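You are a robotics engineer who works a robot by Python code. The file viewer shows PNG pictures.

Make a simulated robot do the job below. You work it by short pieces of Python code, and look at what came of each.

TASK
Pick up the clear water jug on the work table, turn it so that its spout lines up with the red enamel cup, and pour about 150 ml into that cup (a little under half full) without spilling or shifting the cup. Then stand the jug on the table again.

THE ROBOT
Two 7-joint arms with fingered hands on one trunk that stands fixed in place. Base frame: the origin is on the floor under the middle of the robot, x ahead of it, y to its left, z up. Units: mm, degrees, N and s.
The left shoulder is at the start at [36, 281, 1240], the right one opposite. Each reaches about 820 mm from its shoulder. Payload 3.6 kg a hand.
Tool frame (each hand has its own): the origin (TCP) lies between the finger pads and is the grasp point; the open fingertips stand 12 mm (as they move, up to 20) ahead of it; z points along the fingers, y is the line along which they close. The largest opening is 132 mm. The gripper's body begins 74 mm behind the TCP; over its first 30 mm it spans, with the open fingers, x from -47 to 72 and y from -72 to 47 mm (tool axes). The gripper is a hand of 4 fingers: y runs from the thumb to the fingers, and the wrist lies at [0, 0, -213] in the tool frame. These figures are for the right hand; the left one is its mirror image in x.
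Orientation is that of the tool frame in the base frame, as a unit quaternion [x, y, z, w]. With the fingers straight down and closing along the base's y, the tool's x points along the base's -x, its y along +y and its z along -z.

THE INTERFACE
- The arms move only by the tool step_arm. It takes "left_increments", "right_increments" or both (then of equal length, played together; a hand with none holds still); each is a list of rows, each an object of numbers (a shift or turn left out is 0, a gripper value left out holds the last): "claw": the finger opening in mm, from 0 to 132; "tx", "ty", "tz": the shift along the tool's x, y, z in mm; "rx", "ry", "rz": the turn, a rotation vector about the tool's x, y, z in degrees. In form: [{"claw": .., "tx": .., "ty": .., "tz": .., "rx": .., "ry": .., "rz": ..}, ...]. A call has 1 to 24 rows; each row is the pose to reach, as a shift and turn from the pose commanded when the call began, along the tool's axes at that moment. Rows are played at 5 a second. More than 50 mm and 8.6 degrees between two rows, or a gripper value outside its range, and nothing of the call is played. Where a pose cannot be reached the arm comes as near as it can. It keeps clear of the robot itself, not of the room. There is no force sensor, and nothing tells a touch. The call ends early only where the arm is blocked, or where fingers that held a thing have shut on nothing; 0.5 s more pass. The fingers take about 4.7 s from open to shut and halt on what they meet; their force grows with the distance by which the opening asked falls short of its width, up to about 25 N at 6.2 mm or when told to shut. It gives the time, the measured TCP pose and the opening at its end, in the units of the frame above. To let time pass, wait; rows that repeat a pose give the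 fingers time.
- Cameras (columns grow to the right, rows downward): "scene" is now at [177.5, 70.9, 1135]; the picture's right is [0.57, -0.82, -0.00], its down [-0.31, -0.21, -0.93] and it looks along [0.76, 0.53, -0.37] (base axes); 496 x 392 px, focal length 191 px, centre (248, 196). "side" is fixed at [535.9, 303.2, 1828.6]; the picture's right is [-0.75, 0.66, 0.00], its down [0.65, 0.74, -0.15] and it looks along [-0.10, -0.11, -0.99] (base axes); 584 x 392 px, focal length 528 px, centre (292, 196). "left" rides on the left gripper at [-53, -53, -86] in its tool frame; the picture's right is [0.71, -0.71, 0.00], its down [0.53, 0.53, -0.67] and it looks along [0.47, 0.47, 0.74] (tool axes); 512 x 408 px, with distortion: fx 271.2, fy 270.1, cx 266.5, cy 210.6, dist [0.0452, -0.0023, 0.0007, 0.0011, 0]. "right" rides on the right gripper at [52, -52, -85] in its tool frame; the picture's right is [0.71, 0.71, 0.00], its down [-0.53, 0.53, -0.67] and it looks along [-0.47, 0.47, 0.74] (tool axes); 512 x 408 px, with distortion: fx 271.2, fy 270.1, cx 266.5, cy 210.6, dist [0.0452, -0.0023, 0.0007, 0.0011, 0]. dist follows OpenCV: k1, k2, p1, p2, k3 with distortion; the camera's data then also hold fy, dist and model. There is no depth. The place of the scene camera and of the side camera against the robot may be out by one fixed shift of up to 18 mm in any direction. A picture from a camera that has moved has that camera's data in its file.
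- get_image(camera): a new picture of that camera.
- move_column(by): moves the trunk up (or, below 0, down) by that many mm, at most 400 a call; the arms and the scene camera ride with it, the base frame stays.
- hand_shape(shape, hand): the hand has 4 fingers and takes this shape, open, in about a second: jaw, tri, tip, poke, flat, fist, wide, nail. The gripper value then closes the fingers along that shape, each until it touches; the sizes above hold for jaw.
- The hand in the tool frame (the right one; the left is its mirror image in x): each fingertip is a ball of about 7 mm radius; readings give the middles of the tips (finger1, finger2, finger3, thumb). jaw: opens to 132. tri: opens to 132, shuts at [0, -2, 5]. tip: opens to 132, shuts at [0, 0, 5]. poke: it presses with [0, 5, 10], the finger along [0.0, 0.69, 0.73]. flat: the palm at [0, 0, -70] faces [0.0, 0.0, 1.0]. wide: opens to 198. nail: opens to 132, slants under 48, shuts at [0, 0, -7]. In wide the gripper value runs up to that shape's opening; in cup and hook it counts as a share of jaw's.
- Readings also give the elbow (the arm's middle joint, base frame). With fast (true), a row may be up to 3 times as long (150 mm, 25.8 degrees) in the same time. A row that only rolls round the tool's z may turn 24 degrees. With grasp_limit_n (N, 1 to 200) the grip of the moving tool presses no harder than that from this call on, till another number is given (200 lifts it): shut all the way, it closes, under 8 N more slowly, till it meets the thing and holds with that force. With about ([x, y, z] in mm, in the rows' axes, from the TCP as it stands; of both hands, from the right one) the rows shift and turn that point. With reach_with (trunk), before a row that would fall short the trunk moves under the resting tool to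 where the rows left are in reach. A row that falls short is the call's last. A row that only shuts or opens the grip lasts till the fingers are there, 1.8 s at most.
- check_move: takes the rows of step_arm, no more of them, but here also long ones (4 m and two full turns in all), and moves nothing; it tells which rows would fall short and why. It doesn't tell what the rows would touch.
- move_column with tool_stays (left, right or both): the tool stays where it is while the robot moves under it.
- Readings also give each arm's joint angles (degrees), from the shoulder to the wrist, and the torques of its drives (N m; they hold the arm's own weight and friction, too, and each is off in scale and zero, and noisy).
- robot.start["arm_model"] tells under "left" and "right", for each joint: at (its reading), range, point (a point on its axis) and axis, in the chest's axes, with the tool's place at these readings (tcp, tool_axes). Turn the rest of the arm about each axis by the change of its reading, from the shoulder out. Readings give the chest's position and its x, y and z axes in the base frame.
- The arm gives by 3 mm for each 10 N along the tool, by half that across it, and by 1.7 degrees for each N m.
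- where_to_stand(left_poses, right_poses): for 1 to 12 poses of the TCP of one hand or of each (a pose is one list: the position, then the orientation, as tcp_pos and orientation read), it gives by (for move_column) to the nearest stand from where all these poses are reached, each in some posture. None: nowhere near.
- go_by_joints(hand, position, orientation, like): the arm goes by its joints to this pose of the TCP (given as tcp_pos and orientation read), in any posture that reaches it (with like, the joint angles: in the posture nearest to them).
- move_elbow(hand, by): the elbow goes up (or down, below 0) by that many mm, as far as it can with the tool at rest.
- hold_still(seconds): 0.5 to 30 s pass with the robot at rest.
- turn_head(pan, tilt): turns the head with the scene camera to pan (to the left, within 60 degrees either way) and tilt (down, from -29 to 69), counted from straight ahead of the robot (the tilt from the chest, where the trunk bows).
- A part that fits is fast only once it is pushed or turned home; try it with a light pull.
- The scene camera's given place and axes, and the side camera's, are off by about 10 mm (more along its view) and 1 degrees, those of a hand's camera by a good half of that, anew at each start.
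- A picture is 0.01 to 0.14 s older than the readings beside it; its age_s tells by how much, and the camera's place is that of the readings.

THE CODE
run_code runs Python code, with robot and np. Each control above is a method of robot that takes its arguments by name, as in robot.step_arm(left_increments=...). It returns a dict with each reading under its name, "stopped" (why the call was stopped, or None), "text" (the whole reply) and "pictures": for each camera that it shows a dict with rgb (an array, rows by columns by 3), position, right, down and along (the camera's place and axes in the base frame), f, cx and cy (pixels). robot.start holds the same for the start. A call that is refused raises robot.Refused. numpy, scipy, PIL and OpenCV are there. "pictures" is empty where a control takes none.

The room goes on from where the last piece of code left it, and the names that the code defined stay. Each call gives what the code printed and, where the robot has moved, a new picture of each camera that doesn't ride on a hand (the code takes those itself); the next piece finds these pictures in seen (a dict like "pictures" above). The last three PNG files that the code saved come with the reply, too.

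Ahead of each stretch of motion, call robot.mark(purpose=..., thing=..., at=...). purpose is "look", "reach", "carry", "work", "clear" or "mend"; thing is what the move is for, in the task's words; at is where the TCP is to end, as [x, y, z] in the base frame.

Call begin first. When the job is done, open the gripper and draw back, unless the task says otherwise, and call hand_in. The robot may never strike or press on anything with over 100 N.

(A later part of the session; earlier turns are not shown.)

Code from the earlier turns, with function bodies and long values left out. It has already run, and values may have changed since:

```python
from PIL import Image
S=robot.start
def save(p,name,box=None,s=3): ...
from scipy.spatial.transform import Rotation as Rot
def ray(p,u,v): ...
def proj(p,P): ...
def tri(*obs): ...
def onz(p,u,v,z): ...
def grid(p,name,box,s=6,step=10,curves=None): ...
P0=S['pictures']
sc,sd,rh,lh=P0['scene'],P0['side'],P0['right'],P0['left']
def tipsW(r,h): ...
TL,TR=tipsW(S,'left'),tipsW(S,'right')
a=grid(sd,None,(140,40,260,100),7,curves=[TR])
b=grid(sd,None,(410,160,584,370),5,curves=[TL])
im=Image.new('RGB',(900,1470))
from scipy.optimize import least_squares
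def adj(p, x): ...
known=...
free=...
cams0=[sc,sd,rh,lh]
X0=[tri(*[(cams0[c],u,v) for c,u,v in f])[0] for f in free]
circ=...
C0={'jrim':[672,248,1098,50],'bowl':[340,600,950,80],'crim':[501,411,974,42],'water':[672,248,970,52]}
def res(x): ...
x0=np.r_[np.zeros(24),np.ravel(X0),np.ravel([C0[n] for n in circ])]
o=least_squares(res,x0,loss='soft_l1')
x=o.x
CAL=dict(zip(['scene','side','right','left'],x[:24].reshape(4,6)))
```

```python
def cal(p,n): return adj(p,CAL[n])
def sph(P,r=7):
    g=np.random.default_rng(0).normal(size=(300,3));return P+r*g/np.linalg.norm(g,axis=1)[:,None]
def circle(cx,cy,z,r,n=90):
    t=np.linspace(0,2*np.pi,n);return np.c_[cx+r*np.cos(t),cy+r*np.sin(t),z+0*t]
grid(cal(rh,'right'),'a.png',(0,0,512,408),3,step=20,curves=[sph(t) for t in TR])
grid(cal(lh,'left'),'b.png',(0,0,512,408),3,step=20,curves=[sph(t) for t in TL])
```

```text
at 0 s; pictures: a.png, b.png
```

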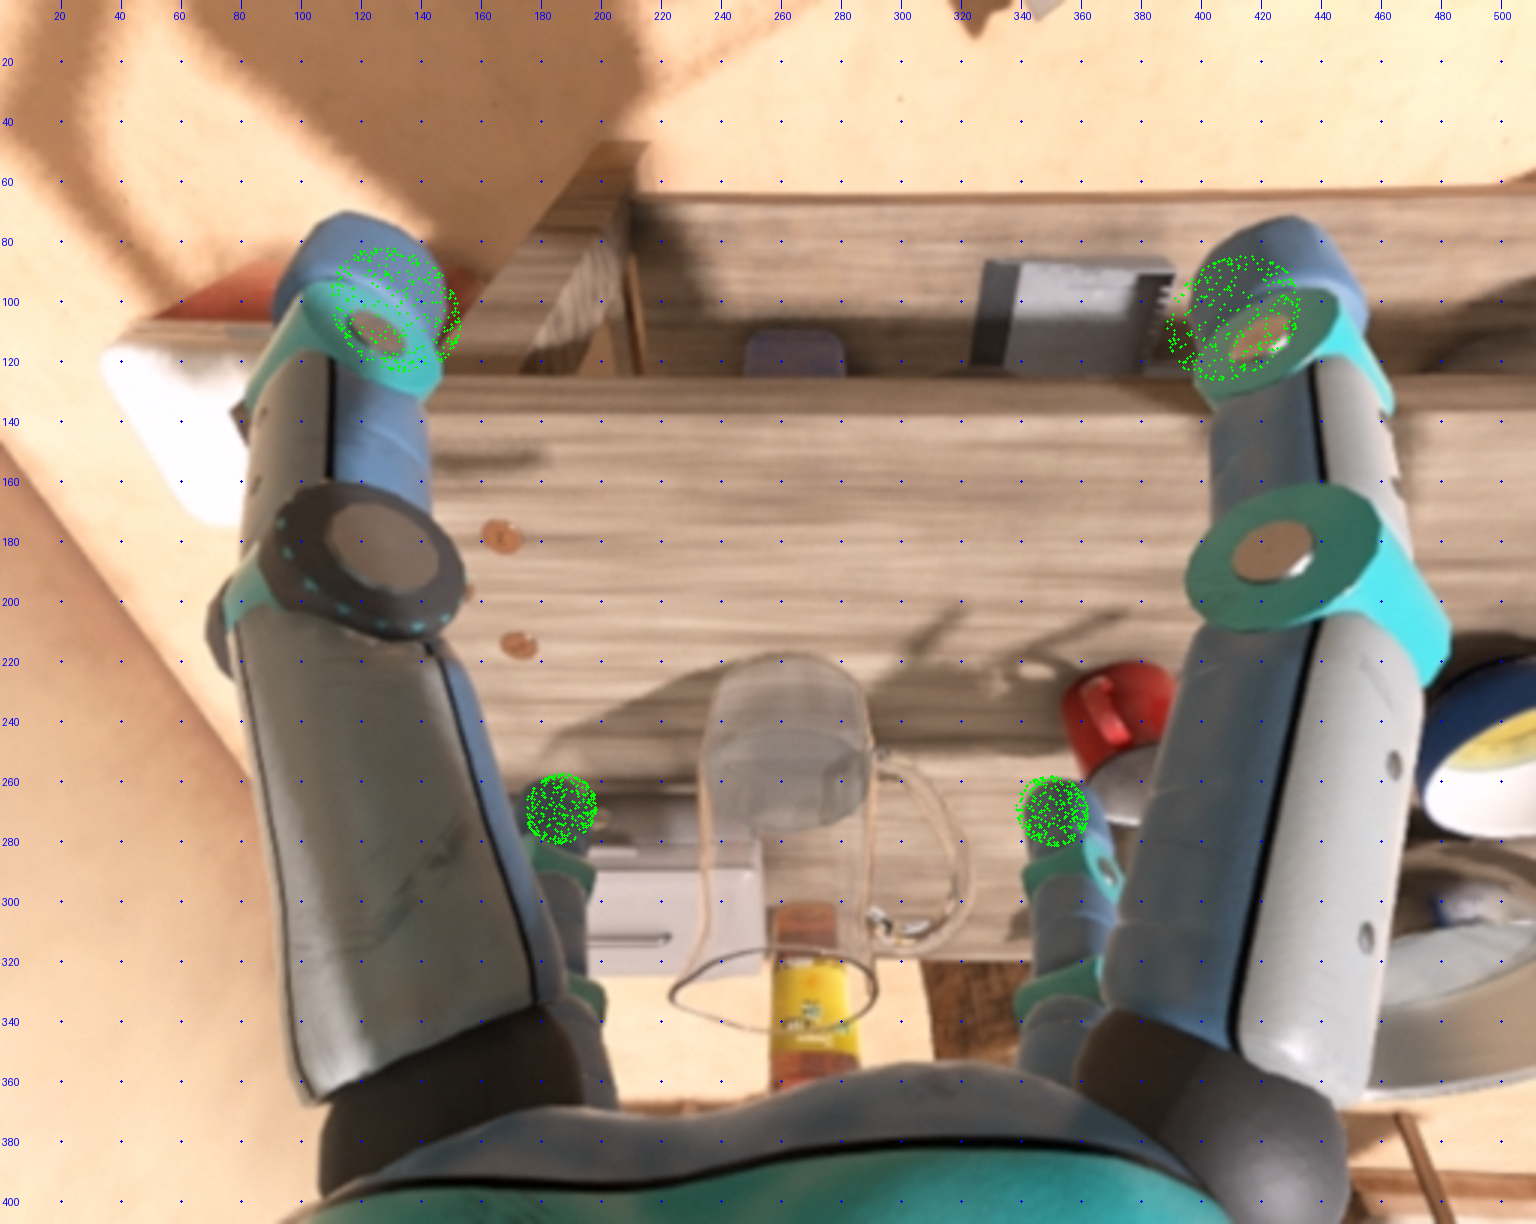

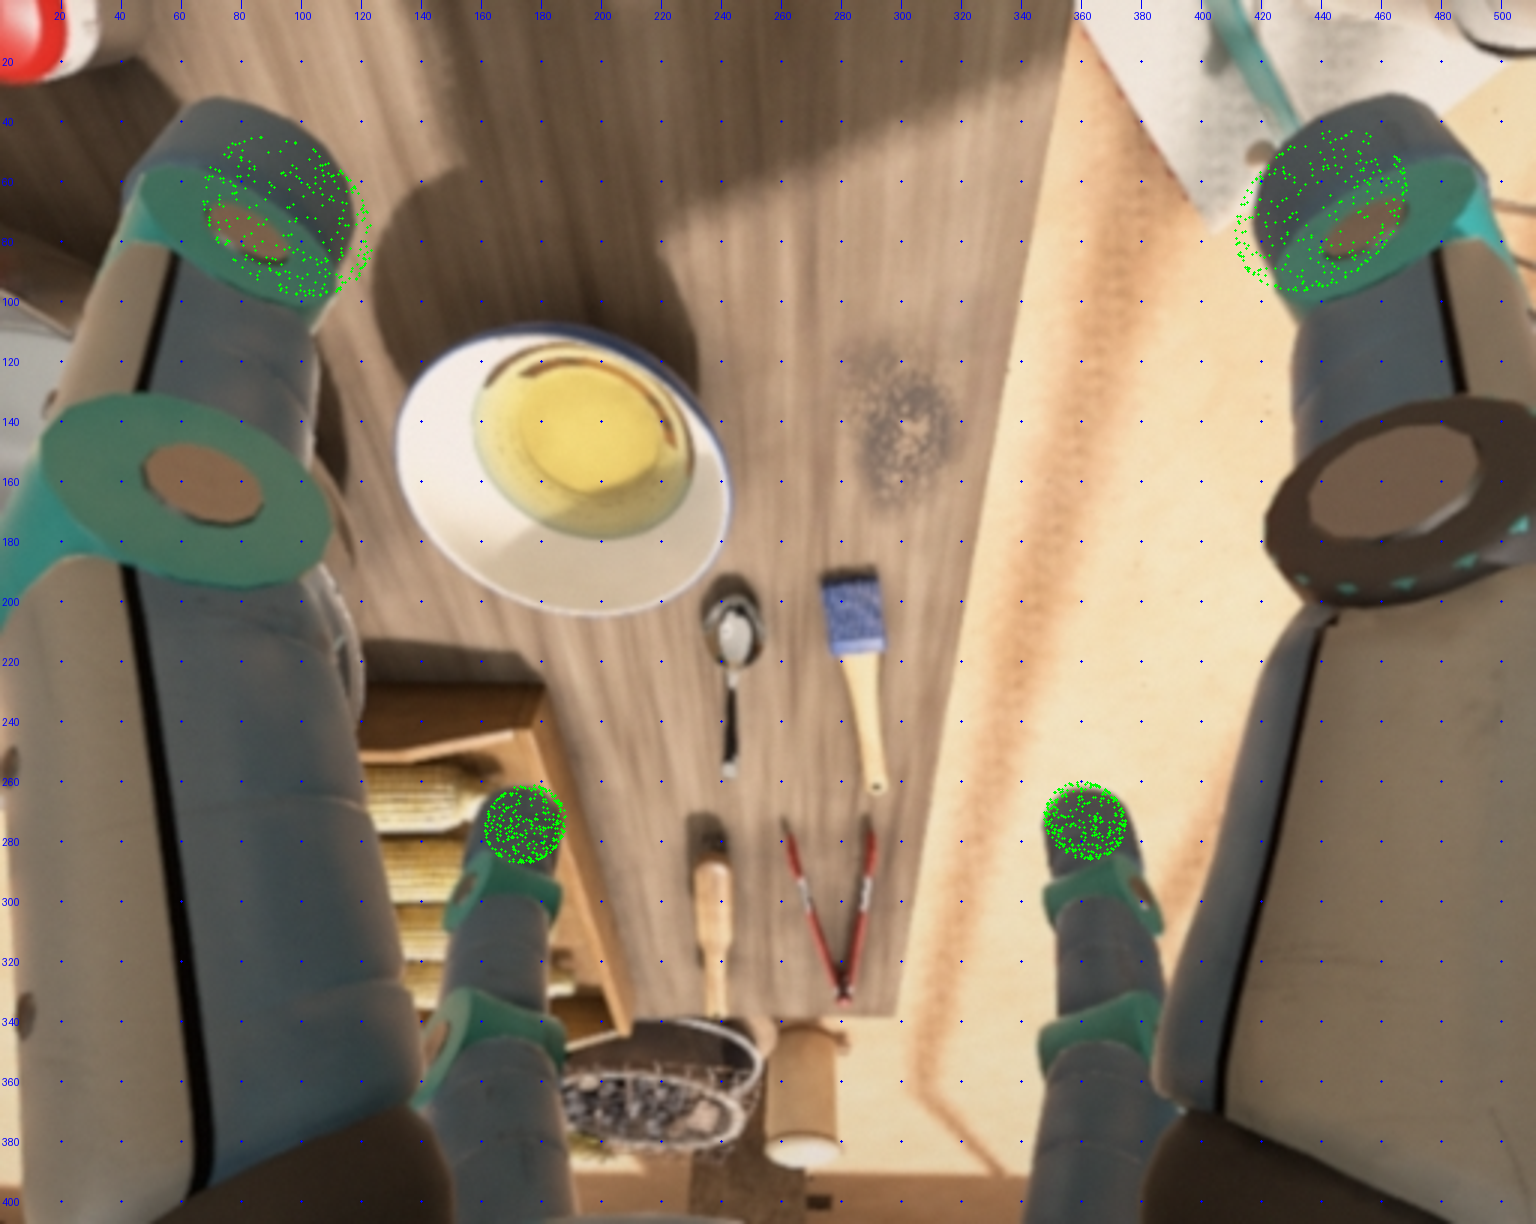

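```python
scc,sdc,rhc,lhc=cal(sc,'scene'),cal(sd,'side'),cal(rh,'right'),cal(lh,'left')
def onplane(p,u,v,P,n):
    o,d=ray(p,u,v);return o+d*((np.array(P)-o)@n)/(d@n)
RL=Rot.from_quat(S['left_orientation']).as_matrix();pL=np.array(S['left_tcp_pos'])
RR=Rot.from_quat(S['right_orientation']).as_matrix();pR=np.array(S['right_tcp_pos'])
for uv,uv2 in (((82,77),(151.5,62)),((67,161),(142,38.5))):
    X,e=tri((lhc,*uv),(scc,*uv2));print('hub',RL.T@(X-pL),e)
for uv in ((420,112),(423.5,183)):
    print(RR.T@(onplane(rhc,*uv,pR+RR@[0,-9,0],RR[:,1])-pR))
J=np.array([672.3,243.5]);TZ=880.
# profile from silhouettes: closest approach of ray to the axis
def sil(p,u,v):
    o,d=ray(p,u,v);t=((J-o[:2])@d[:2])/(d[:2]@d[:2]);X=o+t*d
    return np.array([np.sign(np.cross(np.r_[d[:2],0],np.r_[X[:2]-J,0])[2])*np.linalg.norm(X[:2]-J),X[2]-TZ])
for uv in ((282,131),(282.3,137),(280,152),(278,164),(276,175),(274.7,185),(274.3,196),(274.6,204),(320.3,140),(319.5,150),(319.6,160),(319.8,170),(319.3,182),(318.5,191),(316.8,201),(314.8,209)): print(uv,sil(scc,*uv))
sa=np.radians(-37.2);sdir=np.array([np.cos(sa),np.sin(sa),0]);ndir=np.array([-sdir[1],sdir[0],0]);J3=np.r_[J,TZ]
for uv in ((292,250),(303,253),(312,263),(319,274),(324,290),(322,303),(314,313),(302,318),(293,315),(292,259),(301,260),(309,268),(315,280),(317,292),(314,303),(305,309),(297,307),(290,301)):
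    X=onplane(rhc,*uv,J3,ndir)-J3;print('handle',uv,round(X@sdir),round(X[2]))
print([ (onz(sdc,u,v,z)-J3)@np.c_[sdir,ndir] for u,v,z in ((240,299,1060),(240,315.5,1060),(263,296.5,1020),(263,312.5,1020),(139.7,315,1091))])
grid(scc,'a.png',(0,0,180,100),7)
grid(sdc,'b.png',(130,0,270,100),8)
```

```text
hub [-70.2  -5.9 -12.6] [1.2, 1.2]
hub [-60.   -6.6 -40.4] [1.2, 1.2]
[ 71.3  -9.  -15.8]
[ 61.3  -9.  -42. ]
(282, 131) [ 49.4 207.7]
(282.3, 137) [ 47.6 193.2]
(280, 152) [ 50.8 155.2]
(278, 164) [ 54.  123.2]
(276, 175) [57.4 92.5]
(274.7, 185) [59.3 63.4]
(274.3, 196) [58.5 30. ]
(274.6, 204) [56.2  4.8]
(320.3, 140) [-45.6 188.7]
(319.5, 150) [-47.1 164.6]
(319.6, 160) [-50.7 139.9]
(319.8, 170) [-54.7 114.5]
(319.3, 182) [-57.9  82.5]
(318.5, 191) [-59.4  57.5]
(316.8, 201) [-58.9  28.2]
(314.8, 209) [-56.9   3.4]
handle (292, 250) -62 51
handle (303, 253) -83 61
handle (312, 263) -98 87
handle (319, 274) -107 113
handle (324, 290) -111 146
handle (322, 303) -104 171
handle (314, 313) -88 187
handle (302, 318) -68 195
handle (293, 315) -53 189
handle (292, 259) -60 74
handle (301, 260) -77 78
handle (309, 268) -91 98
handle (315, 280) -98 125
handle (317, 292) -98 149
handle (314, 303) -90 170
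handle (305, 309) -74 179
handle (297, 307) -61 175
handle (290, 301) -50 163
[array([-72.5, -10.5]), array([-71.2,  12.4]), array([-103.2,  -10.3]), array([-101.7,   13.1]), array([61.5, -0. ])]
at 0 s; pictures: a.png, b.png
```

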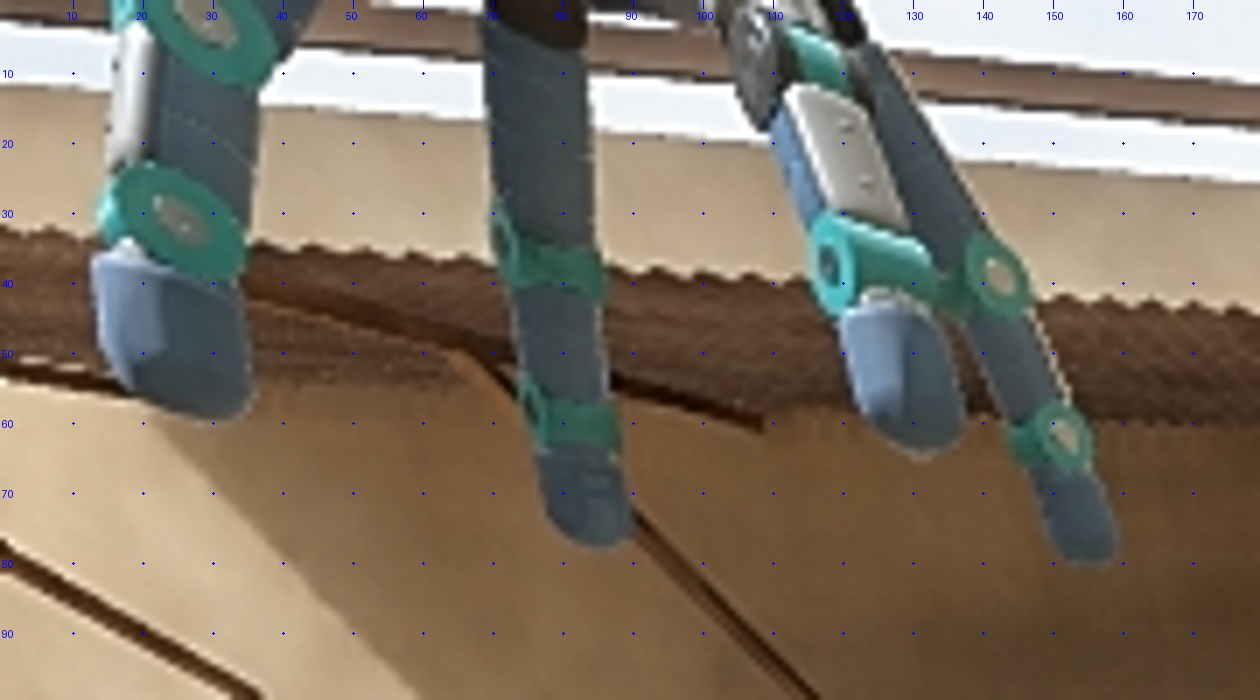

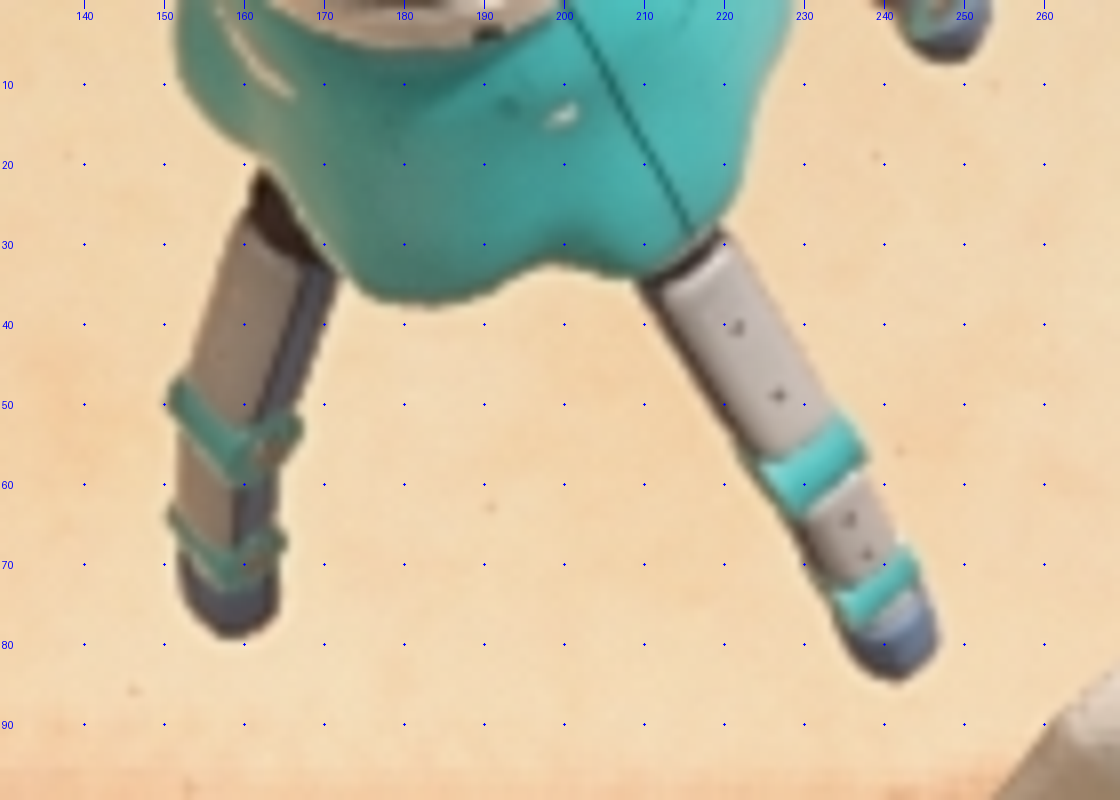

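```python
AM=S['arm_model'];CH0=np.array(S['chest position']);CA=np.array(S['chest axes']).T
def fk(h,q,dz=0,full=False):
    m=AM[h];Rm=np.eye(3);t=np.zeros(3);pts=[]
    for i in range(7):
        a=np.array(m['axis'][i]);p=np.array(m['point'][i]);pts.append(Rm@p+t)
        Ri=Rot.from_rotvec(a/np.linalg.norm(a)*np.radians(q[i]-m['at'][i])).as_matrix()
        t=t+Rm@(p-Ri@p);Rm=Rm@Ri
    c=CH0+[0,0,dz]
    P=c+CA@(Rm@np.array(m['tcp'])+t);O=CA@Rm@np.array(m['tool_axes']).T
    return (P,O,c+np.array(pts)@CA.T) if full else (P,O)
print(fk('left',S['left_joint angles']),fk('right',S['right_joint angles']))
def Rz(a): return Rot.from_euler('z',a,degrees=True).as_matrix()
def side_R(al,roll,pitch=0):
    # z horizontal at azimuth al; roll 0: x up
    z=np.array([np.cos(np.radians(al))*np.cos(np.radians(pitch)),np.sin(np.radians(al))*np.cos(np.radians(pitch)),-np.sin(np.radians(pitch))]);y=np.cross(z,[0,0,1]);y/=np.linalg.norm(y);x=np.cross(y,z)
    return np.c_[x,y,z]@Rz(roll)
def pose(P,O): return [float(a) for a in list(P)+list(Rot.from_matrix(O).as_quat())]
for h,cam in (('right',[52,-52,0]),('left',[-53,-53,0])):
  for roll in (45,135,-45,-135):
    for al in (40,53):
        O=side_R(al,roll);P=np.r_[J,985]-8*O[:,2]
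        r=robot.where_to_stand(**{h+'_poses':[pose(P,O)]});print(h,roll,al,(O@cam).round(),r['text'][:150])
```

```text
(array([ 325.9,  411.2, 1187.7]), array([[-1.,  0., -0.],
       [ 0.,  1.,  0.],
       [ 0.,  0., -1.]])) (array([ 418.3,    4.3, 1193.2]), array([[-1.,  0.,  0.],
       [ 0.,  1.,  0.],
       [-0.,  0., -1.]]))
right 45 40 [ 0. -0. 74.] by: -400.0
right 45 53 [ 0. -0. 74.] by: -400.0
right 135 40 [ 47. -56.   0.] by: -300.0
right 135 53 [ 59. -44.   0.] by: -400.0
right -45 40 [-47.  56.  -0.] by: -300.0
right -45 53 [-59.  44.  -0.] by: -400.0
right -135 40 [ -0.   0. -74.] by: -300.0
right -135 53 [ -0.   0. -74.] by: -400.0
left 45 40 [-48.  57.   0.] by: -300.0
left 45 53 [-60.  45.   0.] by: -300.0
left 135 40 [-0.  0. 75.] by: -300.0
left 135 53 [-0.  0. 75.] by: -300.0
left -45 40 [  0.  -0. -75.] by: -300.0
left -45 53 [  0.  -0. -75.] by: -300.0
left -135 40 [ 48. -57.  -0.] by: -300.0
left -135 53 [ 60. -45.  -0.] by: -300.0
at 0 s; pictures: scene, side
```

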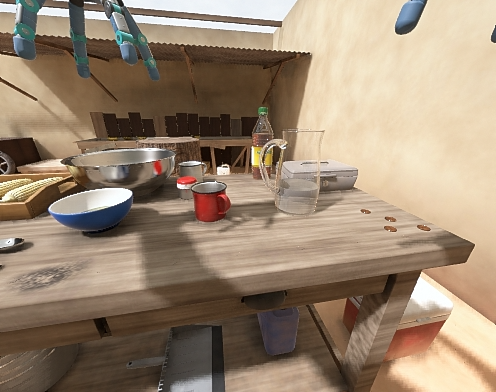

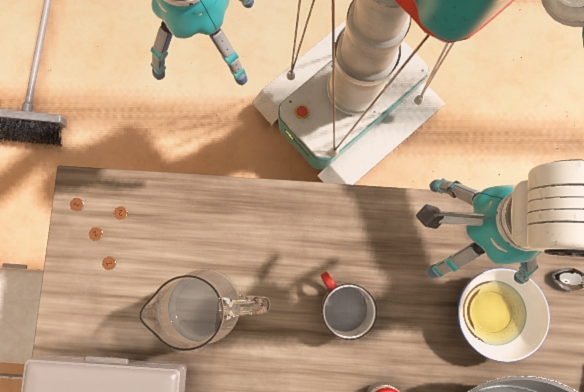

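```python
def row_to(P0_,O0,P,O,claw=None):
    t=O0.T@(np.array(P)-P0_);rv=np.degrees(Rot.from_matrix(O0.T@O).as_rotvec())
    d=dict(tx=float(t[0]),ty=float(t[1]),tz=float(t[2]),rx=float(rv[0]),ry=float(rv[1]),rz=float(rv[2]))
    if claw is not None:d['claw']=float(claw)
    return d
O=side_R(53,135);P=np.r_[J,990]-8*O[:,2]
print(robot.check_move(left_increments=[row_to(pL,RL,P,O)])['text'])
O=side_R(53,45)
print(robot.check_move(right_increments=[row_to(pR,RR,P,O)])['text'])
for h,roll in (('left',135),('right',45)):
  for al in (-37,0,15,25,35,45,55,65):
    out=[]
    for z,pt in ((980,0),(1010,0),(1010,15),(1050,40)):
        O=side_R(al,roll,pt);P=np.r_[J,z]-8*O[:,2]
        out.append(robot.where_to_stand(**{h+'_poses':[pose(P,O)]})['text'])
    print(h,al,out)
C=np.array([499.,406.])
for h,roll in (('left',135),('right',45)):
  for sg in (-10,0,15,30,45):
    out=[]
    for dl in (60,75,90):
        s=Rz(sg)@[1,0,0];n=Rz(sg)@[0,1,0];T=Rot.from_rotvec(n*np.radians(72)).as_matrix()
        O=side_R(sg+dl,roll);P=np.r_[C,985]-15*s+T@(-62*s+[0,0,-110]-8*O[:,2])
        out.append(robot.where_to_stand(**{h+'_poses':[pose(P,T@O)]})['text'])
    print('pour',h,sg,out)
```

```text
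every row is in reach
left fingertips at the last pose, as now bent (base frame): [[629.0, 272.0, 1042.0], [629.0, 272.0, 939.0], [712.0, 210.0, 938.0], [712.0, 210.0, 1042.0]]
right hand would fall short: row 1 (row 1: the arm is stretched; short by 138.0 mm and 60.0 degrees; the last pose is in reach with the trunk moved by -250.0 mm; with reach_with the robot looks for a place from which the rows are in reach)
right fingertips at the last pose, as now bent (base frame): [[710.0, 211.0, 1043.0], [710.0, 211.0, 941.0], [629.0, 272.0, 941.0], [628.0, 273.0, 1043.0]]
left -37 ['by: -200.0', 'by: -100.0', 'by: -100.0', 'by: 0.0']
left 0 ['by: -100.0', 'by: 0.0', 'by: 0.0', 'by: 0.0']
left 15 ['by: -100.0', 'by: -100.0', 'by: 0.0', 'by: 0.0']
left 25 ['by: -100.0', 'by: -100.0', 'by: -100.0', 'by: 0.0']
left 35 ['by: -200.0', 'by: -200.0', 'by: -200.0', 'by: 0.0']
left 45 ['by: -300.0', 'by: -300.0', 'by: -200.0', 'by: 0.0']
left 55 ['by: -300.0', 'by: -300.0', 'by: -200.0', 'by: 0.0']
left 65 ['by: -300.0', 'by: -300.0', 'by: None', 'by: None']
right -37 ['by: None', 'by: None', 'by: None', 'by: None']
right 0 ['by: None', 'by: None', 'by: None', 'by: None']
right 15 ['by: None', 'by: None', 'by: None', 'by: None']
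right 25 ['by: None', 'by: None', 'by: None', 'by: None']
right 35 ['by: None', 'by: None', 'by: None', 'by: None']
right 45 ['by: -300.0', 'by: -400.0', 'by: None', 'by: None']
right 55 ['by: -400.0', 'by: None', 'by: None', 'by: None']
right 65 ['by: None', 'by: None', 'by: None', 'by: None']
pour left -10 ['by: 0.0', 'by: 0.0', 'by: 0.0']
pour left 0 ['by: 0.0', 'by: 0.0', 'by: 0.0']
pour left 15 ['by: 0.0', 'by: 0.0', 'by: 0.0']
pour left 30 ['by: 0.0', 'by: -100.0', 'by: -300.0']
pour left 45 ['by: -200.0', 'by: -100.0', 'by: -400.0']
pour right -10 ['by: None', 'by: None', 'by: None']
pour right 0 ['by: None', 'by: None', 'by: None']
pour right 15 ['by: None', 'by: None', 'by: None']
pour right 30 ['by: None', 'by: None', 'by: None']
pour right 45 ['by: None', 'by: None', 'by: None']
at 0 s; pictures: scene, side
```

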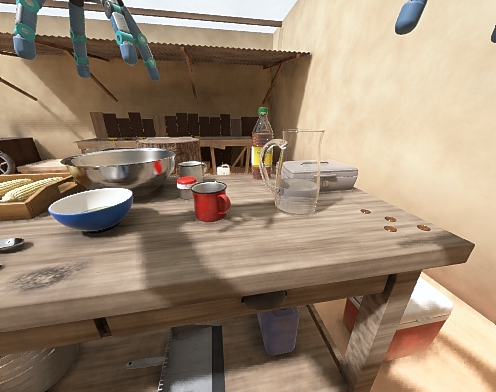

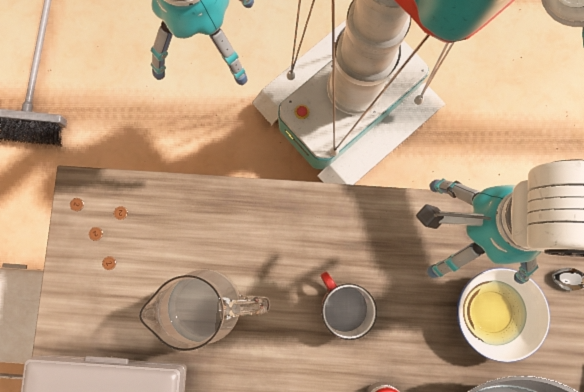

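```python
def ik(h,P,O,q0,dz=0,ez=None,w=.002):
    lo,hi=np.array(AM[h]['range']).T;q0=np.clip(q0,lo+.1,hi-.1)
    def f(q):
        p,o,pts=fk(h,q,dz,True)
        r=list(p-P)+list(200*Rot.from_matrix(O.T@o).as_rotvec())+list(w*(q-q0))
        if ez is not None:r.append(.01*(pts[3,2]-ez))
        return r
    s=least_squares(f,q0,bounds=(lo,hi),max_nfev=60)
    return s.x,np.linalg.norm(s.fun[:6]),fk(h,s.x,dz,True)[2]
def grasp_pose(al,roll=135,zr=95,c=4):
    O=side_R(al,roll);return np.r_[J,TZ+zr]-c*O[:,2],O
def pour_pose(sg,dl,th,lipz=985,roll=135,back=15):
    s=Rz(sg)@[1,0,0];n=Rz(sg)@[0,1,0];T=Rot.from_rotvec(n*np.radians(th)).as_matrix()
    O=side_R(sg+dl,roll);return np.r_[C,lipz]-back*s+T@(-62*s+[0,0,95-211]-4*O[:,2]),T@O
rng=np.random.default_rng(1)
lo,hi=np.array(AM['left']['range']).T
def family(P,O,dz,n=25):
    out=[]
    for i in range(n):
        q,e,pts=ik('left',P,O,rng.uniform(lo,hi),dz)
        if e<.5: out.append(np.r_[pts[3],q])
    out=np.array(sorted(out,key=lambda a:a[2]));return out
import time;t0=time.time()
for dz in (-100,):
    print('grasp',dz);print(family(*grasp_pose(53),dz).round())
    for sg in (0,15):
        print('pour',dz,sg);print(family(*pour_pose(sg,90,75),dz).round())
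print(time.time()-t0)
print(proj(sdc,[[499,406,883],[499,406,957]]))
```

```text
grasp -100
[[ 275.  182.  962.   53.  -11.   -1.   49.   92.   76.   36.]
 [ 273.  177.  962.   54.  -12.    2.   49.   89.   75.   36.]
 [ 262.  145.  970.   55.  -20.   22.   49. -110.  -66. -142.]
 [ 262.  144.  970.   55.  -20.   22.   49. -110.  -66. -142.]
 [ 259.  133.  976.   57.  -23.   31.   49.   62.   63.   40.]
 [ 311.  244.  991.   60.    6.  -42.   49.  -46.  -94. -136.]
 [ 331.  261. 1029.   68.   13.  -65.   49.  -21. -100. -126.]
 [ 348.  251. 1092.   82.   15.  -99.   50. -164.  101.   71.]
 [ 349.  248. 1097.   84.   14. -102.   50.   19. -101. -108.]
 [ 350.  226. 1126.   91.   11. -120.   49. -141.   96.   80.]
 [ 349.  220. 1130.   92.   11. -124.   49.   42.  -95.  -99.]]
pour -100 0
[[ 138.  270.  842.   17.   -0.  -13.  117.   81.  105.  -74.]
 [ 149.  301.  846.   18.    6.  -17.  118.  -96. -112.  105.]
 [ 120.  198.  848.   15.  -15.   -4.  117. -107.  -90.  109.]
 [ 153.  313.  849.   19.    9.  -19.  118.   86.  115.  -76.]
 [ 153.  313.  849.   19.    9.  -19.  118.  -94. -115.  104.]
 [ 153.  313.  849.   19.    9.  -19.  118.  -94. -115.  104.]
 [ 153.  313.  849.   19.    9.  -19.  118.  -94. -115.  104.]
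 [ 113.  158.  861.   15.  -23.    2.  117. -112.  -82.  112.]
 [ 113.  158.  861.   15.  -23.    2.  117.   68.   82.  -68.]
 [ 330.  312. 1275.  113.   34. -140.  118.   93. -115. -119.]
 [ 330.  312. 1275.  113.   34. -140.  118.   93. -115. -119.]
 [ 330.  312. 1275.  113.   34. -140.  118.   93. -115. -119.]
 [ 330.  312. 1275.  113.   34. -140.  118.   93. -115. -119.]
 [ 330.  312. 1275.  113.   34. -140.  118.   93. -115. -119.]
 [ 326.  274. 1290.  118.   27. -147.  118.  -83.  107.   60.]]
pour -100 15
[[ 180.  232.  865.   26.   -6.   -8.  102. -111. -115.  109.]
 [ 180.  232.  865.   26.   -6.   -8.  102. -111. -115.  109.]
 [ 180.  232.  865.   26.   -6.   -8.  102. -111. -115.  109.]
 [ 180.  232.  865.   26.   -6.   -8.  102. -111. -115.  109.]
 [ 180.  232.  865.   26.   -6.   -8.  102.   69.  115.  -71.]
 [ 180.  232.  865.   26.   -6.   -8.  102.   69.  115.  -71.]
 [ 180.  232.  865.   26.   -6.   -8.  102.   69.  115.  -71.]
 [ 180.  232.  865.   26.   -6.   -8.  102.   69.  115.  -71.]
 [ 180.  232.  865.   26.   -6.   -8.  102.   69.  115.  -71.]
 [ 180.  232.  865.   26.   -6.   -8.  102.   69.  115.  -71.]
 [ 163.  171.  875.   26.  -19.    3.  102. -120. -102.  115.]
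 [ 160.  153.  882.   26.  -23.    7.  102.   58.   99.  -63.]
 [ 335.  273. 1268.  114.   26. -141.  103.  110. -115. -125.]
 [ 335.  273. 1268.  114.   26. -141.  103.  -70.  115.   55.]
 [ 335.  273. 1268.  114.   26. -141.  103.  -70.  115.   55.]
 [ 330.  248. 1277.  117.   22. -146.  103.  113. -110. -127.]
 [ 330.  245. 1277.  117.   21. -147.  103.  -67.  109.   52.]]
4.756404399871826
[[344.2 308.2]
 [348.9 311. ]]
at 0 s; pictures: none, as the robot has not moved
```

```python
from scipy.interpolate import PchipInterpolator as PC, splprep, splev
from scipy.spatial import cKDTree
prof=PC([0,4,29,60,87,119,147,165,188,200,211],[54.5,56.5,58.7,59.3,57.7,54.3,50.8,48.7,47.3,47.9,49.8])
hc=np.array([(58,62),(79,69),(94,92),(103,119),(105,147),(97,170),(81,183),(64,185),(49,177)],float)
hcl=np.array(splev(np.linspace(0,1,120),splprep(hc.T,s=0)[0])).T
tn=np.gradient(hcl,axis=0);tn/=np.linalg.norm(tn,axis=1)[:,None];nn=np.c_[tn[:,1],-tn[:,0]]
HP=np.array([[-(p[0]+5*np.sign(np.cos(a))*abs(np.cos(a))**.6*n[0]),1+11.5*np.sign(np.sin(a))*abs(np.sin(a))**.6,p[1]+5*np.sign(np.cos(a))*abs(np.cos(a))**.6*n[1]] for p,n in zip(hcl,nn) for a in np.linspace(0,2*np.pi,28,endpoint=False)])
RJ0=np.c_[sdir,ndir,[0,0,1]]
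def jw(X,P=J3,O=RJ0): return P+X@O.T
rings=np.vstack([circle(0,0,z,float(prof(z))) for z in (0,71,211)])
a=grid(scc,None,(250,120,335,222),8,0,[jw(HP[::5]),jw(rings)]);b=grid(rhc,None,(215,208,332,350),6,0,[jw(HP[::5]),jw(rings)]);c=grid(sdc,None,(130,260,280,355),6,0,[jw(HP[::5]),jw(rings)])
im=Image.new('RGB',(1400,1430));im.paste(a,(0,0));im.paste(b,(690,0));im.paste(c,(0,855));im.save('a.png')
FB=np.array([35,-82.]);FJ=np.array([[35,-82],[61,-42],[71,-15],[73,5.]])
def finger(rot):
    a=np.radians(rot);M=np.array([[np.cos(a),np.sin(a)],[-np.sin(a),np.cos(a)]]);Q=FB+(FJ-FB)@M.T
    pts=np.vstack([np.linspace(Q[i],Q[i+1],12) for i in range(3)]);return pts,np.linspace(9,7,len(pts))
tree=cKDTree(HP)
for al in (53,45,40,35,30):
  for zr in (90,95,100):
    P,O=grasp_pose(al,135,zr,4);out=[]
    for d in ([1,0],[0,1],[-1,0],[0,-1]):
        m=99
        for rot in np.arange(25,-10,-.25):
            pts,rad=finger(rot);X=(P+np.c_[pts[:,0]*d[0],pts[:,0]*d[1],pts[:,1]]@O.T-J3)@RJ0
            m=min(m,(tree.query(X)[0]-rad).min())
            g=np.hypot(X[:,0],X[:,1])-prof(X[:,2])-rad
            if g.min()<0:break
        out.append((round(m,1),int(g.argmin()),X[-1].round().tolist()))
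    print(al,zr,out)
```

```text
53 90 [(99, 30, [65.0, -10.0, 25.0]), (np.float64(25.5), 30, [-65.0, -11.0, 25.0]), (np.float64(13.9), 31, [-58.0, -4.0, 148.0]), (99, 31, [58.0, -3.0, 148.0])]
53 95 [(99, 30, [65.0, -10.0, 30.0]), (np.float64(20.7), 30, [-65.0, -11.0, 30.0]), (np.float64(10.3), 31, [-57.0, -3.0, 152.0]), (np.float64(97.9), 31, [57.0, -3.0, 152.0])]
53 100 [(99, 30, [66.0, -10.0, 35.0]), (np.float64(16.3), 30, [-65.0, -11.0, 35.0]), (np.float64(6.5), 31, [-57.0, -3.0, 157.0]), (np.float64(96.2), 31, [57.0, -2.0, 157.0])]
45 90 [(np.float64(96.3), 30, [63.0, -19.0, 25.0]), (np.float64(23.2), 30, [-66.0, -1.0, 25.0]), (np.float64(7.1), 31, [-58.0, 4.0, 148.0]), (np.float64(97.0), 31, [57.0, -11.0, 148.0])]
45 95 [(np.float64(96.4), 30, [63.0, -19.0, 30.0]), (np.float64(18.4), 30, [-66.0, -1.0, 30.0]), (np.float64(3.2), 31, [-57.0, 5.0, 152.0]), (np.float64(94.9), 31, [56.0, -11.0, 152.0])]
45 100 [(np.float64(96.8), 30, [63.0, -19.0, 35.0]), (np.float64(13.9), 30, [-66.0, -2.0, 35.0]), (np.float64(-0.8), 31, [-57.0, 5.0, 157.0]), (np.float64(93.1), 31, [56.0, -10.0, 157.0])]
40 90 [(np.float64(92.0), 30, [61.0, -24.0, 25.0]), (np.float64(21.1), 30, [-66.0, 4.0, 25.0]), (np.float64(5.3), 31, [-57.0, 9.0, 148.0]), (np.float64(94.8), 31, [56.0, -16.0, 148.0])]
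40 95 [(np.float64(92.2), 30, [61.0, -24.0, 30.0]), (np.float64(16.6), 30, [-66.0, 4.0, 30.0]), (np.float64(1.1), 31, [-57.0, 10.0, 152.0]), (np.float64(92.7), 31, [55.0, -16.0, 152.0])]
40 100 [(np.float64(92.5), 30, [62.0, -25.0, 35.0]), (np.float64(12.4), 30, [-66.0, 4.0, 35.0]), (np.float64(-3.4), 31, [-56.0, 10.0, 157.0]), (np.float64(90.8), 31, [55.0, -15.0, 157.0])]
35 90 [(np.float64(87.4), 30, [59.0, -30.0, 25.0]), (np.float64(18.9), 30, [-65.0, 10.0, 25.0]), (np.float64(4.9), 31, [-56.0, 14.0, 148.0]), (np.float64(92.3), 31, [54.0, -21.0, 148.0])]
35 95 [(np.float64(87.7), 30, [59.0, -30.0, 30.0]), (np.float64(14.3), 30, [-65.0, 10.0, 30.0]), (np.float64(0.7), 31, [-56.0, 15.0, 152.0]), (np.float64(90.2), 31, [54.0, -20.0, 152.0])]
35 100 [(np.float64(88.1), 30, [59.0, -30.0, 35.0]), (np.float64(10.0), 30, [-66.0, 10.0, 35.0]), (np.float64(-3.7), 31, [-55.0, 15.0, 157.0]), (np.float64(88.1), 31, [53.0, -20.0, 157.0])]
30 90 [(np.float64(82.7), 30, [56.0, -35.0, 25.0]), (np.float64(16.6), 30, [-64.0, 16.0, 25.0]), (np.float64(5.3), 31, [-55.0, 19.0, 148.0]), (np.float64(89.5), 31, [52.0, -26.0, 148.0])]
30 95 [(np.float64(83.0), 30, [56.0, -35.0, 30.0]), (np.float64(12.1), 30, [-64.0, 16.0, 30.0]), (np.float64(1.2), 31, [-54.0, 19.0, 152.0]), (np.float64(87.2), 31, [52.0, -25.0, 152.0])]
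30 100 [(np.float64(83.4), 30, [56.0, -35.0, 35.0]), (np.float64(7.8), 30, [-64.0, 16.0, 35.0]), (np.float64(-3.3), 31, [-53.0, 20.0, 157.0]), (np.float64(85.0), 31, [51.0, -24.0, 157.0])]
at 0 s; pictures: a.png
```

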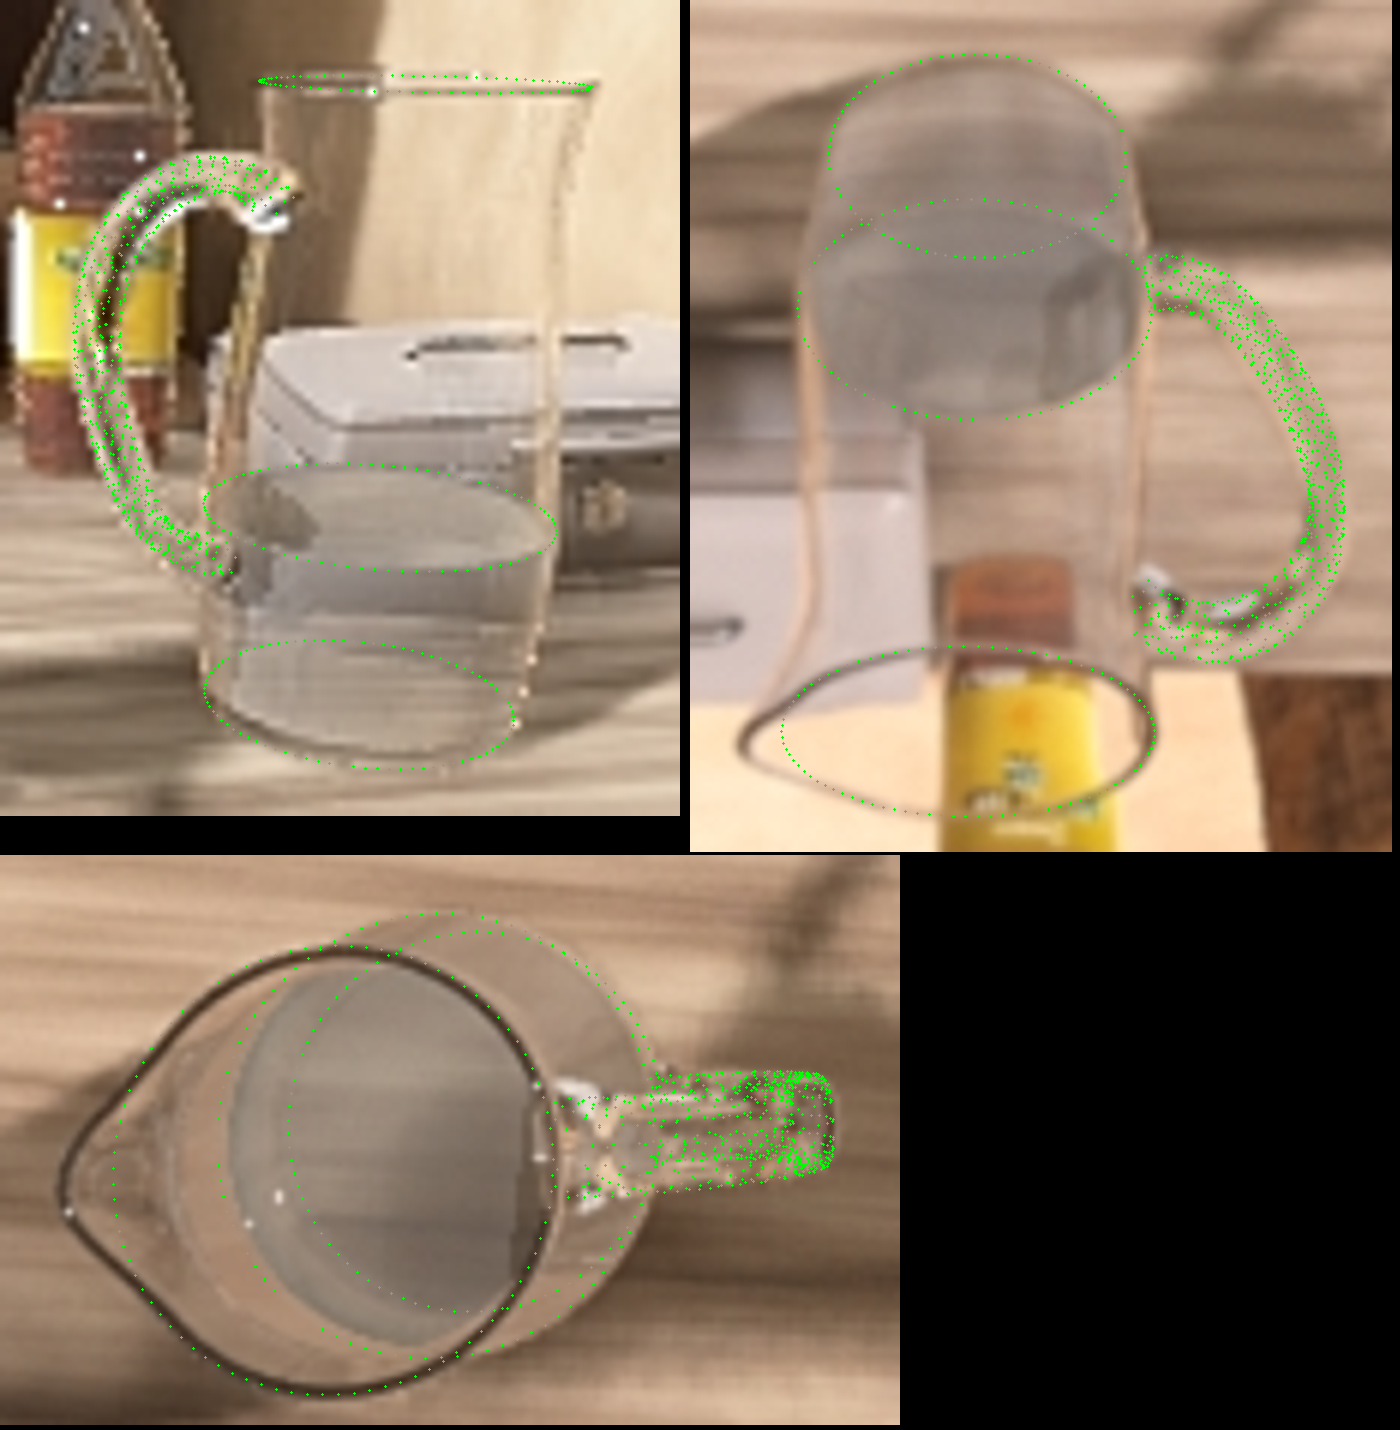

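```python
g=np.mgrid[-64:66:1.5,-60:60:1.5,5.75:211:1.5].reshape(3,-1).T
def rin(X):
    a=np.abs(np.arctan2(X[:,1],X[:,0]));w=np.exp(-(a/np.radians(24))**2)*np.clip((X[:,2]-170)/41,0,1)**2
    return prof(X[:,2])-2.8+13*w
VOX=g[np.hypot(g[:,0],g[:,1])<rin(g)];dv=1.5**3/1000
LIP=np.array([61.,0,211])
def vol(th):
    up=np.array([-np.sin(np.radians(th)),0,np.cos(np.radians(th))])
    zz=np.linspace(120,211,60);wall=np.c_[np.ones(60),np.zeros(60),zz];wall[:,0]=rin(wall)
    return ((VOX@up)<(wall@up).max()).sum()*dv,((VOX@up)<(wall@up)[-1]).sum()*dv,((VOX@up)<np.array([47,0,211])@up).sum()*dv
print('now',(VOX[:,2]<71).sum()*dv,'cap',len(VOX)*dv)
for th in range(60,86,2):print(th,np.round(vol(th)))
for dz in (0,-50,-100):
    f=family(*grasp_pose(45,135,92),dz,12);print('grasp',dz);print(f[-3:].round())
    for sg in (0,10):
        f=family(*pour_pose(sg,82,70),dz,20);print('pour',dz,sg);print(f[f[:,2]>1100].round())
```

```text
now 647.773875 cap 1728.192375
60 [ 951.  928. 1118.]
62 [ 879.  847. 1053.]
64 [804. 762. 979.]
66 [729. 676. 898.]
68 [655. 591. 814.]
70 [584. 508. 729.]
72 [515. 428. 645.]
74 [448. 352. 563.]
76 [387. 280. 481.]
78 [326. 216. 404.]
80 [270. 156. 331.]
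82 [219. 103. 260.]
84 [171.  58. 195.]
grasp 0
[[ 324.  248. 1117.   69.   10.  -95.   41.    0.  -91. -105.]
 [ 325.  247. 1120.   70.   10.  -97.   41.    2.  -91. -104.]
 [ 292.  119. 1149.   85.  -21.  147.   40.  118.  -58.  -85.]]
pour 0 0
[[ 347.  343. 1279.   95.   34. -133.  112.   82. -115. -109.]
 [ 347.  343. 1279.   95.   34. -133.  112.   82. -115. -109.]
 [ 347.  343. 1279.   95.   34. -133.  112.  -98.  115.   71.]
 [ 350.  319. 1292.   99.   30. -138.  112.  -95.  109.   71.]
 [ 350.  316. 1293.   99.   30. -139.  112.   86. -108. -109.]
 [ 350.  271. 1310.  104.   22. -147.  111.   92.  -98. -108.]]
pour 0 10
[[ 353.  301. 1287.   98.   27. -136.  102.  -84.  110.   68.]
 [ 349.  247. 1308.  105.   18. -147.  102.  -75.   98.   66.]]
grasp -50
[[ 314.  282. 1042.   60.   14.  -64.   54.  -28.  -93. -124.]
 [ 342.  273. 1109.   76.   17.  -98.   54.    6.  -97. -106.]
 [ 343.  196. 1176.   94.    5. -145.   53. -125.   84.   96.]]
pour -50 0
[[ 339.  345. 1277.  103.   37. -134.  118.   85. -115. -111.]
 [ 338.  273. 1310.  113.   25. -147.  118.   94.  -98. -111.]]
pour -50 10
[[ 344.  322. 1274.  103.   33. -132.  108.   96. -115. -113.]
 [ 344.  314. 1278.  105.   32. -134.  108.  -82.  113.   67.]]
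grasp -100
[[ 347.  296. 1081.   78.   22.  -91.   63.    3. -100. -113.]
 [ 354.  246. 1151.   95.   16. -124.   62.   37.  -93.  -93.]
 [ 345.  198. 1176.  103.    8. -145.   62.   57.  -84.  -84.]]
pour -100 0
[[ 323.  347. 1275.  112.   40. -135.  123.   88. -115. -115.]
 [ 323.  346. 1275.  112.   40. -135.  123.  -92.  115.   65.]
 [ 323.  337. 1281.  113.   39. -137.  123.   89. -113. -114.]]
pour -100 10
[[ 330.  321. 1272.  112.   35. -133.  113.  100. -115. -116.]
 [ 330.  321. 1272.  112.   35. -133.  113.  -80.  115.   64.]
 [ 330.  321. 1272.  112.   35. -133.  113.  -80.  115.   64.]
 [ 325.  279. 1293.  118.   28. -142.  112.  -75.  105.   62.]]
at 0 s; pictures: none, as the robot has not moved
```

```python
from scipy.spatial.transform import Slerp
AL=45.;ZR=92.
PG,OG=grasp_pose(AL,135,ZR,4)
def bez(pts,t):
    pts=[np.array(p,float) for p in pts]
    while len(pts)>1: pts=[a*(1-t)+b*t for a,b in zip(pts,pts[1:])]
    return pts[0]
def slerp(A,B,t): return A@Rot.from_rotvec(Rot.from_matrix(A.T@B).as_rotvec()*t).as_matrix()
def ease(n,a=.2,b=.2):
    t=(np.arange(n)+.5)/n;v=np.minimum(1,np.minimum(t/a if a else 9,(1-t)/b if b else 9))*np.ones(n);return np.cumsum(v)/v.sum()
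PRE=PG-75*OG[:,2]+[0,0,12]
appr=[(bez([pL,[440,330,1130],PRE-70*OG[:,2]+[0,0,30],PRE],t),slerp(RL,OG,min(1,t*1.05))) for t in ease(22)]
def track(h,path,q,dz=0,pr=True):
    out=[]
    for P,O in path:
        q,e,pts=ik(h,P,O,np.array(q),dz,w=.01);out.append((q,pts))
        if pr:print(P.round(),'w',pts[5].round(),'el',pts[3].round(),q.round(),round(e,1))
    return out
tr=track('left',appr+[(PG,OG)],S['left_joint angles'])
def tool_from_jug(Pj,Oj,G): return Pj+Oj@G[0],Oj@G[1]
G=(RJ0.T@(PG-J3),RJ0.T@OG)
def jug_at(lip,sg,th):
    Oj=Rz(sg)@Rot.from_euler('y',th,degrees=True).as_matrix();return np.array(lip)-Oj@LIP,Oj
for sg in (0,10,20):
    s=Rz(sg)@[1,0,0]
    js=[(J3+[0,0,50],RJ0),(np.array([560,250,975.]),Rz(-20)),(np.array([450,310,975.]),Rz((sg-10)/2)),jug_at(np.r_[C,1140]-50*s,sg,15),jug_at(np.r_[C,1070]-35*s,sg,40),jug_at(np.r_[C,1010]-20*s,sg,60),jug_at(np.r_[C,985]-15*s,sg,70),jug_at(np.r_[C,985]-15*s,sg,80)]
    path=appr[1::2]+[(PG,OG)]+[tool_from_jug(*j,G) for j in js]
    print(sg,robot.check_move(left_increments=[row_to(pL,RL,*p) for p in path])['text'])
    if sg==10: track('left',path[12:],tr[-1][0])
```

```text
[ 328.  410. 1186.] w [ 326.  410. 1399.] el [ 124.  580. 1280.] [ 44.  90. -13. 119. -71. 112. -44.] 0.0
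[ 335.  405. 1183.] w [ 325.  405. 1395.] el [ 126.  579. 1277.] [ 45.  90. -13. 120. -73. 110. -42.] 0.0
[ 346.  396. 1177.] w [ 324.  396. 1389.] el [ 132.  578. 1272.] [ 45.  88. -13. 122. -76. 108. -38.] 0.0
[ 362.  383. 1168.] w [ 323.  381. 1377.] el [ 141.  576. 1264.] [ 46.  86. -15. 124. -81. 105. -32.] 0.0
[ 381.  365. 1156.] w [ 321.  359. 1360.] el [ 156.  571. 1251.] [ 47.  83. -18. 127. -89. 103. -25.] 0.0
[ 401.  346. 1143.] w [ 321.  336. 1340.] el [ 175.  562. 1236.] [ 48.  78. -21. 130. -98. 102. -17.] 0.0
[ 421.  327. 1130.] w [ 322.  310. 1318.] el [ 196.  550. 1218.] [  50.   73.  -26.  132. -108.  102.   -9.] 0.0
[ 440.  307. 1117.] w [ 324.  282. 1294.] el [ 217.  534. 1200.] [  51.   67.  -32.  133. -120.  103.   -2.] 0.0
[ 459.  288. 1103.] w [ 328.  254. 1267.] el [ 237.  515. 1180.] [  52.   62.  -38.  133. -132.  104.    4.] 0.0
[ 477.  269. 1089.] w [ 333.  225. 1240.] el [ 255.  492. 1162.] [  53.   56.  -44.  131. -144.  106.   10.] 0.0
[ 495.  250. 1075.] w [ 341.  196. 1211.] el [ 269.  469. 1145.] [  54.   50.  -50.  128. -155.  107.   15.] 0.0
[ 513.  233. 1062.] w [ 349.  167. 1181.] el [ 283.  446. 1138.] [  56.   46.  -57.  123. -164.  107.   21.] 0.0
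[ 530.  218. 1049.] w [ 360.  140. 1151.] el [ 310.  424. 1177.] [  67.   45.  -74.  118. -164.  106.   38.] 0.0
[ 545.  205. 1037.] w [ 372.  114. 1121.] el [ 330.  390. 1197.] [  74.   40.  -86.  110. -164.  106.   51.] 0.0
[ 560.  194. 1025.] w [ 387.   91. 1092.] el [ 342.  355. 1202.] [  78.   34.  -93.  102. -164.  107.   61.] 0.0
[ 574.  186. 1014.] w [ 403.   70. 1064.] el [ 347.  321. 1197.] [  80.   27.  -98.   93. -164.  108.   68.] 0.0
[ 587.  181. 1004.] w [ 420.   53. 1037.] el [ 348.  291. 1186.] [  80.   21. -102.   83. -164.  108.   74.] 0.0
[599. 180. 996.] w [ 439.   40. 1011.] el [ 345.  262. 1171.] [  79.   15. -105.   72. -164.  108.   79.] 0.0
[607. 181. 990.] w [455.  33. 993.] el [ 339.  241. 1158.] [  78.   11. -106.   62. -164.  108.   82.] 0.0
[612. 184. 986.] w [462.  34. 986.] el [ 336.  235. 1153.] [  77.    9. -107.   58. -164.  106.   82.] 0.0
[615. 187. 985.] w [465.  36. 985.] el [ 336.  235. 1151.] [  77.    9. -107.   57. -164.  105.   82.] 0.0
[616. 188. 984.] w [466.  37. 984.] el [ 336.  235. 1151.] [  77.    9. -107.   57. -164.  105.   82.] 0.0
[669. 241. 972.] w [519.  90. 972.] el [ 331.  236. 1136.] [  74.    9. -110.   40. -164.   90.   81.] 0.0
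0 every row is in reach
left fingertips at the last pose, as now bent (base frame): [[398.0, 414.0, 1084.0], [297.0, 414.0, 1066.0], [314.0, 400.0, 965.0], [416.0, 400.0, 983.0]]
10 every row is in reach
left fingertips at the last pose, as now bent (base frame): [[398.0, 396.0, 1084.0], [298.0, 378.0, 1066.0], [318.0, 368.0, 965.0], [418.0, 386.0, 983.0]]
[ 669.  241. 1022.] w [ 519.   90. 1022.] el [ 347.  261. 1180.] [  81.   16. -109.   54. -162.   95.   80.] 0.0
[ 558.  246. 1067.] w [ 459.   58. 1067.] el [ 352.  235. 1270.] [  98.   15. -124.   77. -124.  115.   99.] 0.0
[ 449.  306. 1067.] w [ 421.   95. 1067.] el [ 346.  228. 1313.] [ 107.   16. -136.   91.  -91.  115.  121.] 0.0
[ 362.  378. 1041.] w [ 371.  165. 1048.] el [ 350.  284. 1311.] [ 104.   25. -139.  107.  -84.  112.  123.] 0.0
[ 343.  375. 1018.] w [ 358.  163. 1037.] el [ 352.  292. 1296.] [ 100.   26. -137.  108.  -83.  111.  102.] 0.0
[ 348.  375. 1004.] w [ 371.  165. 1029.] el [ 353.  299. 1285.] [  98.   27. -136.  104.  -84.  110.   81.] 0.0
[ 354.  376. 1002.] w [ 381.  167. 1029.] el [ 353.  302. 1284.] [  98.   27. -135.  102.  -84.  111.   69.] 0.0
[ 359.  377. 1025.] w [ 391.  169. 1053.] el [ 350.  310. 1303.] [ 101.   30. -134.  103.  -83.  112.   57.] 0.0
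20 every row is in reach
left fingertips at the last pose, as now bent (base frame): [[402.0, 379.0, 1084.0], [306.0, 344.0, 1066.0], [328.0, 337.0, 965.0], [423.0, 372.0, 983.0]]
at 0 s; pictures: scene, side
```

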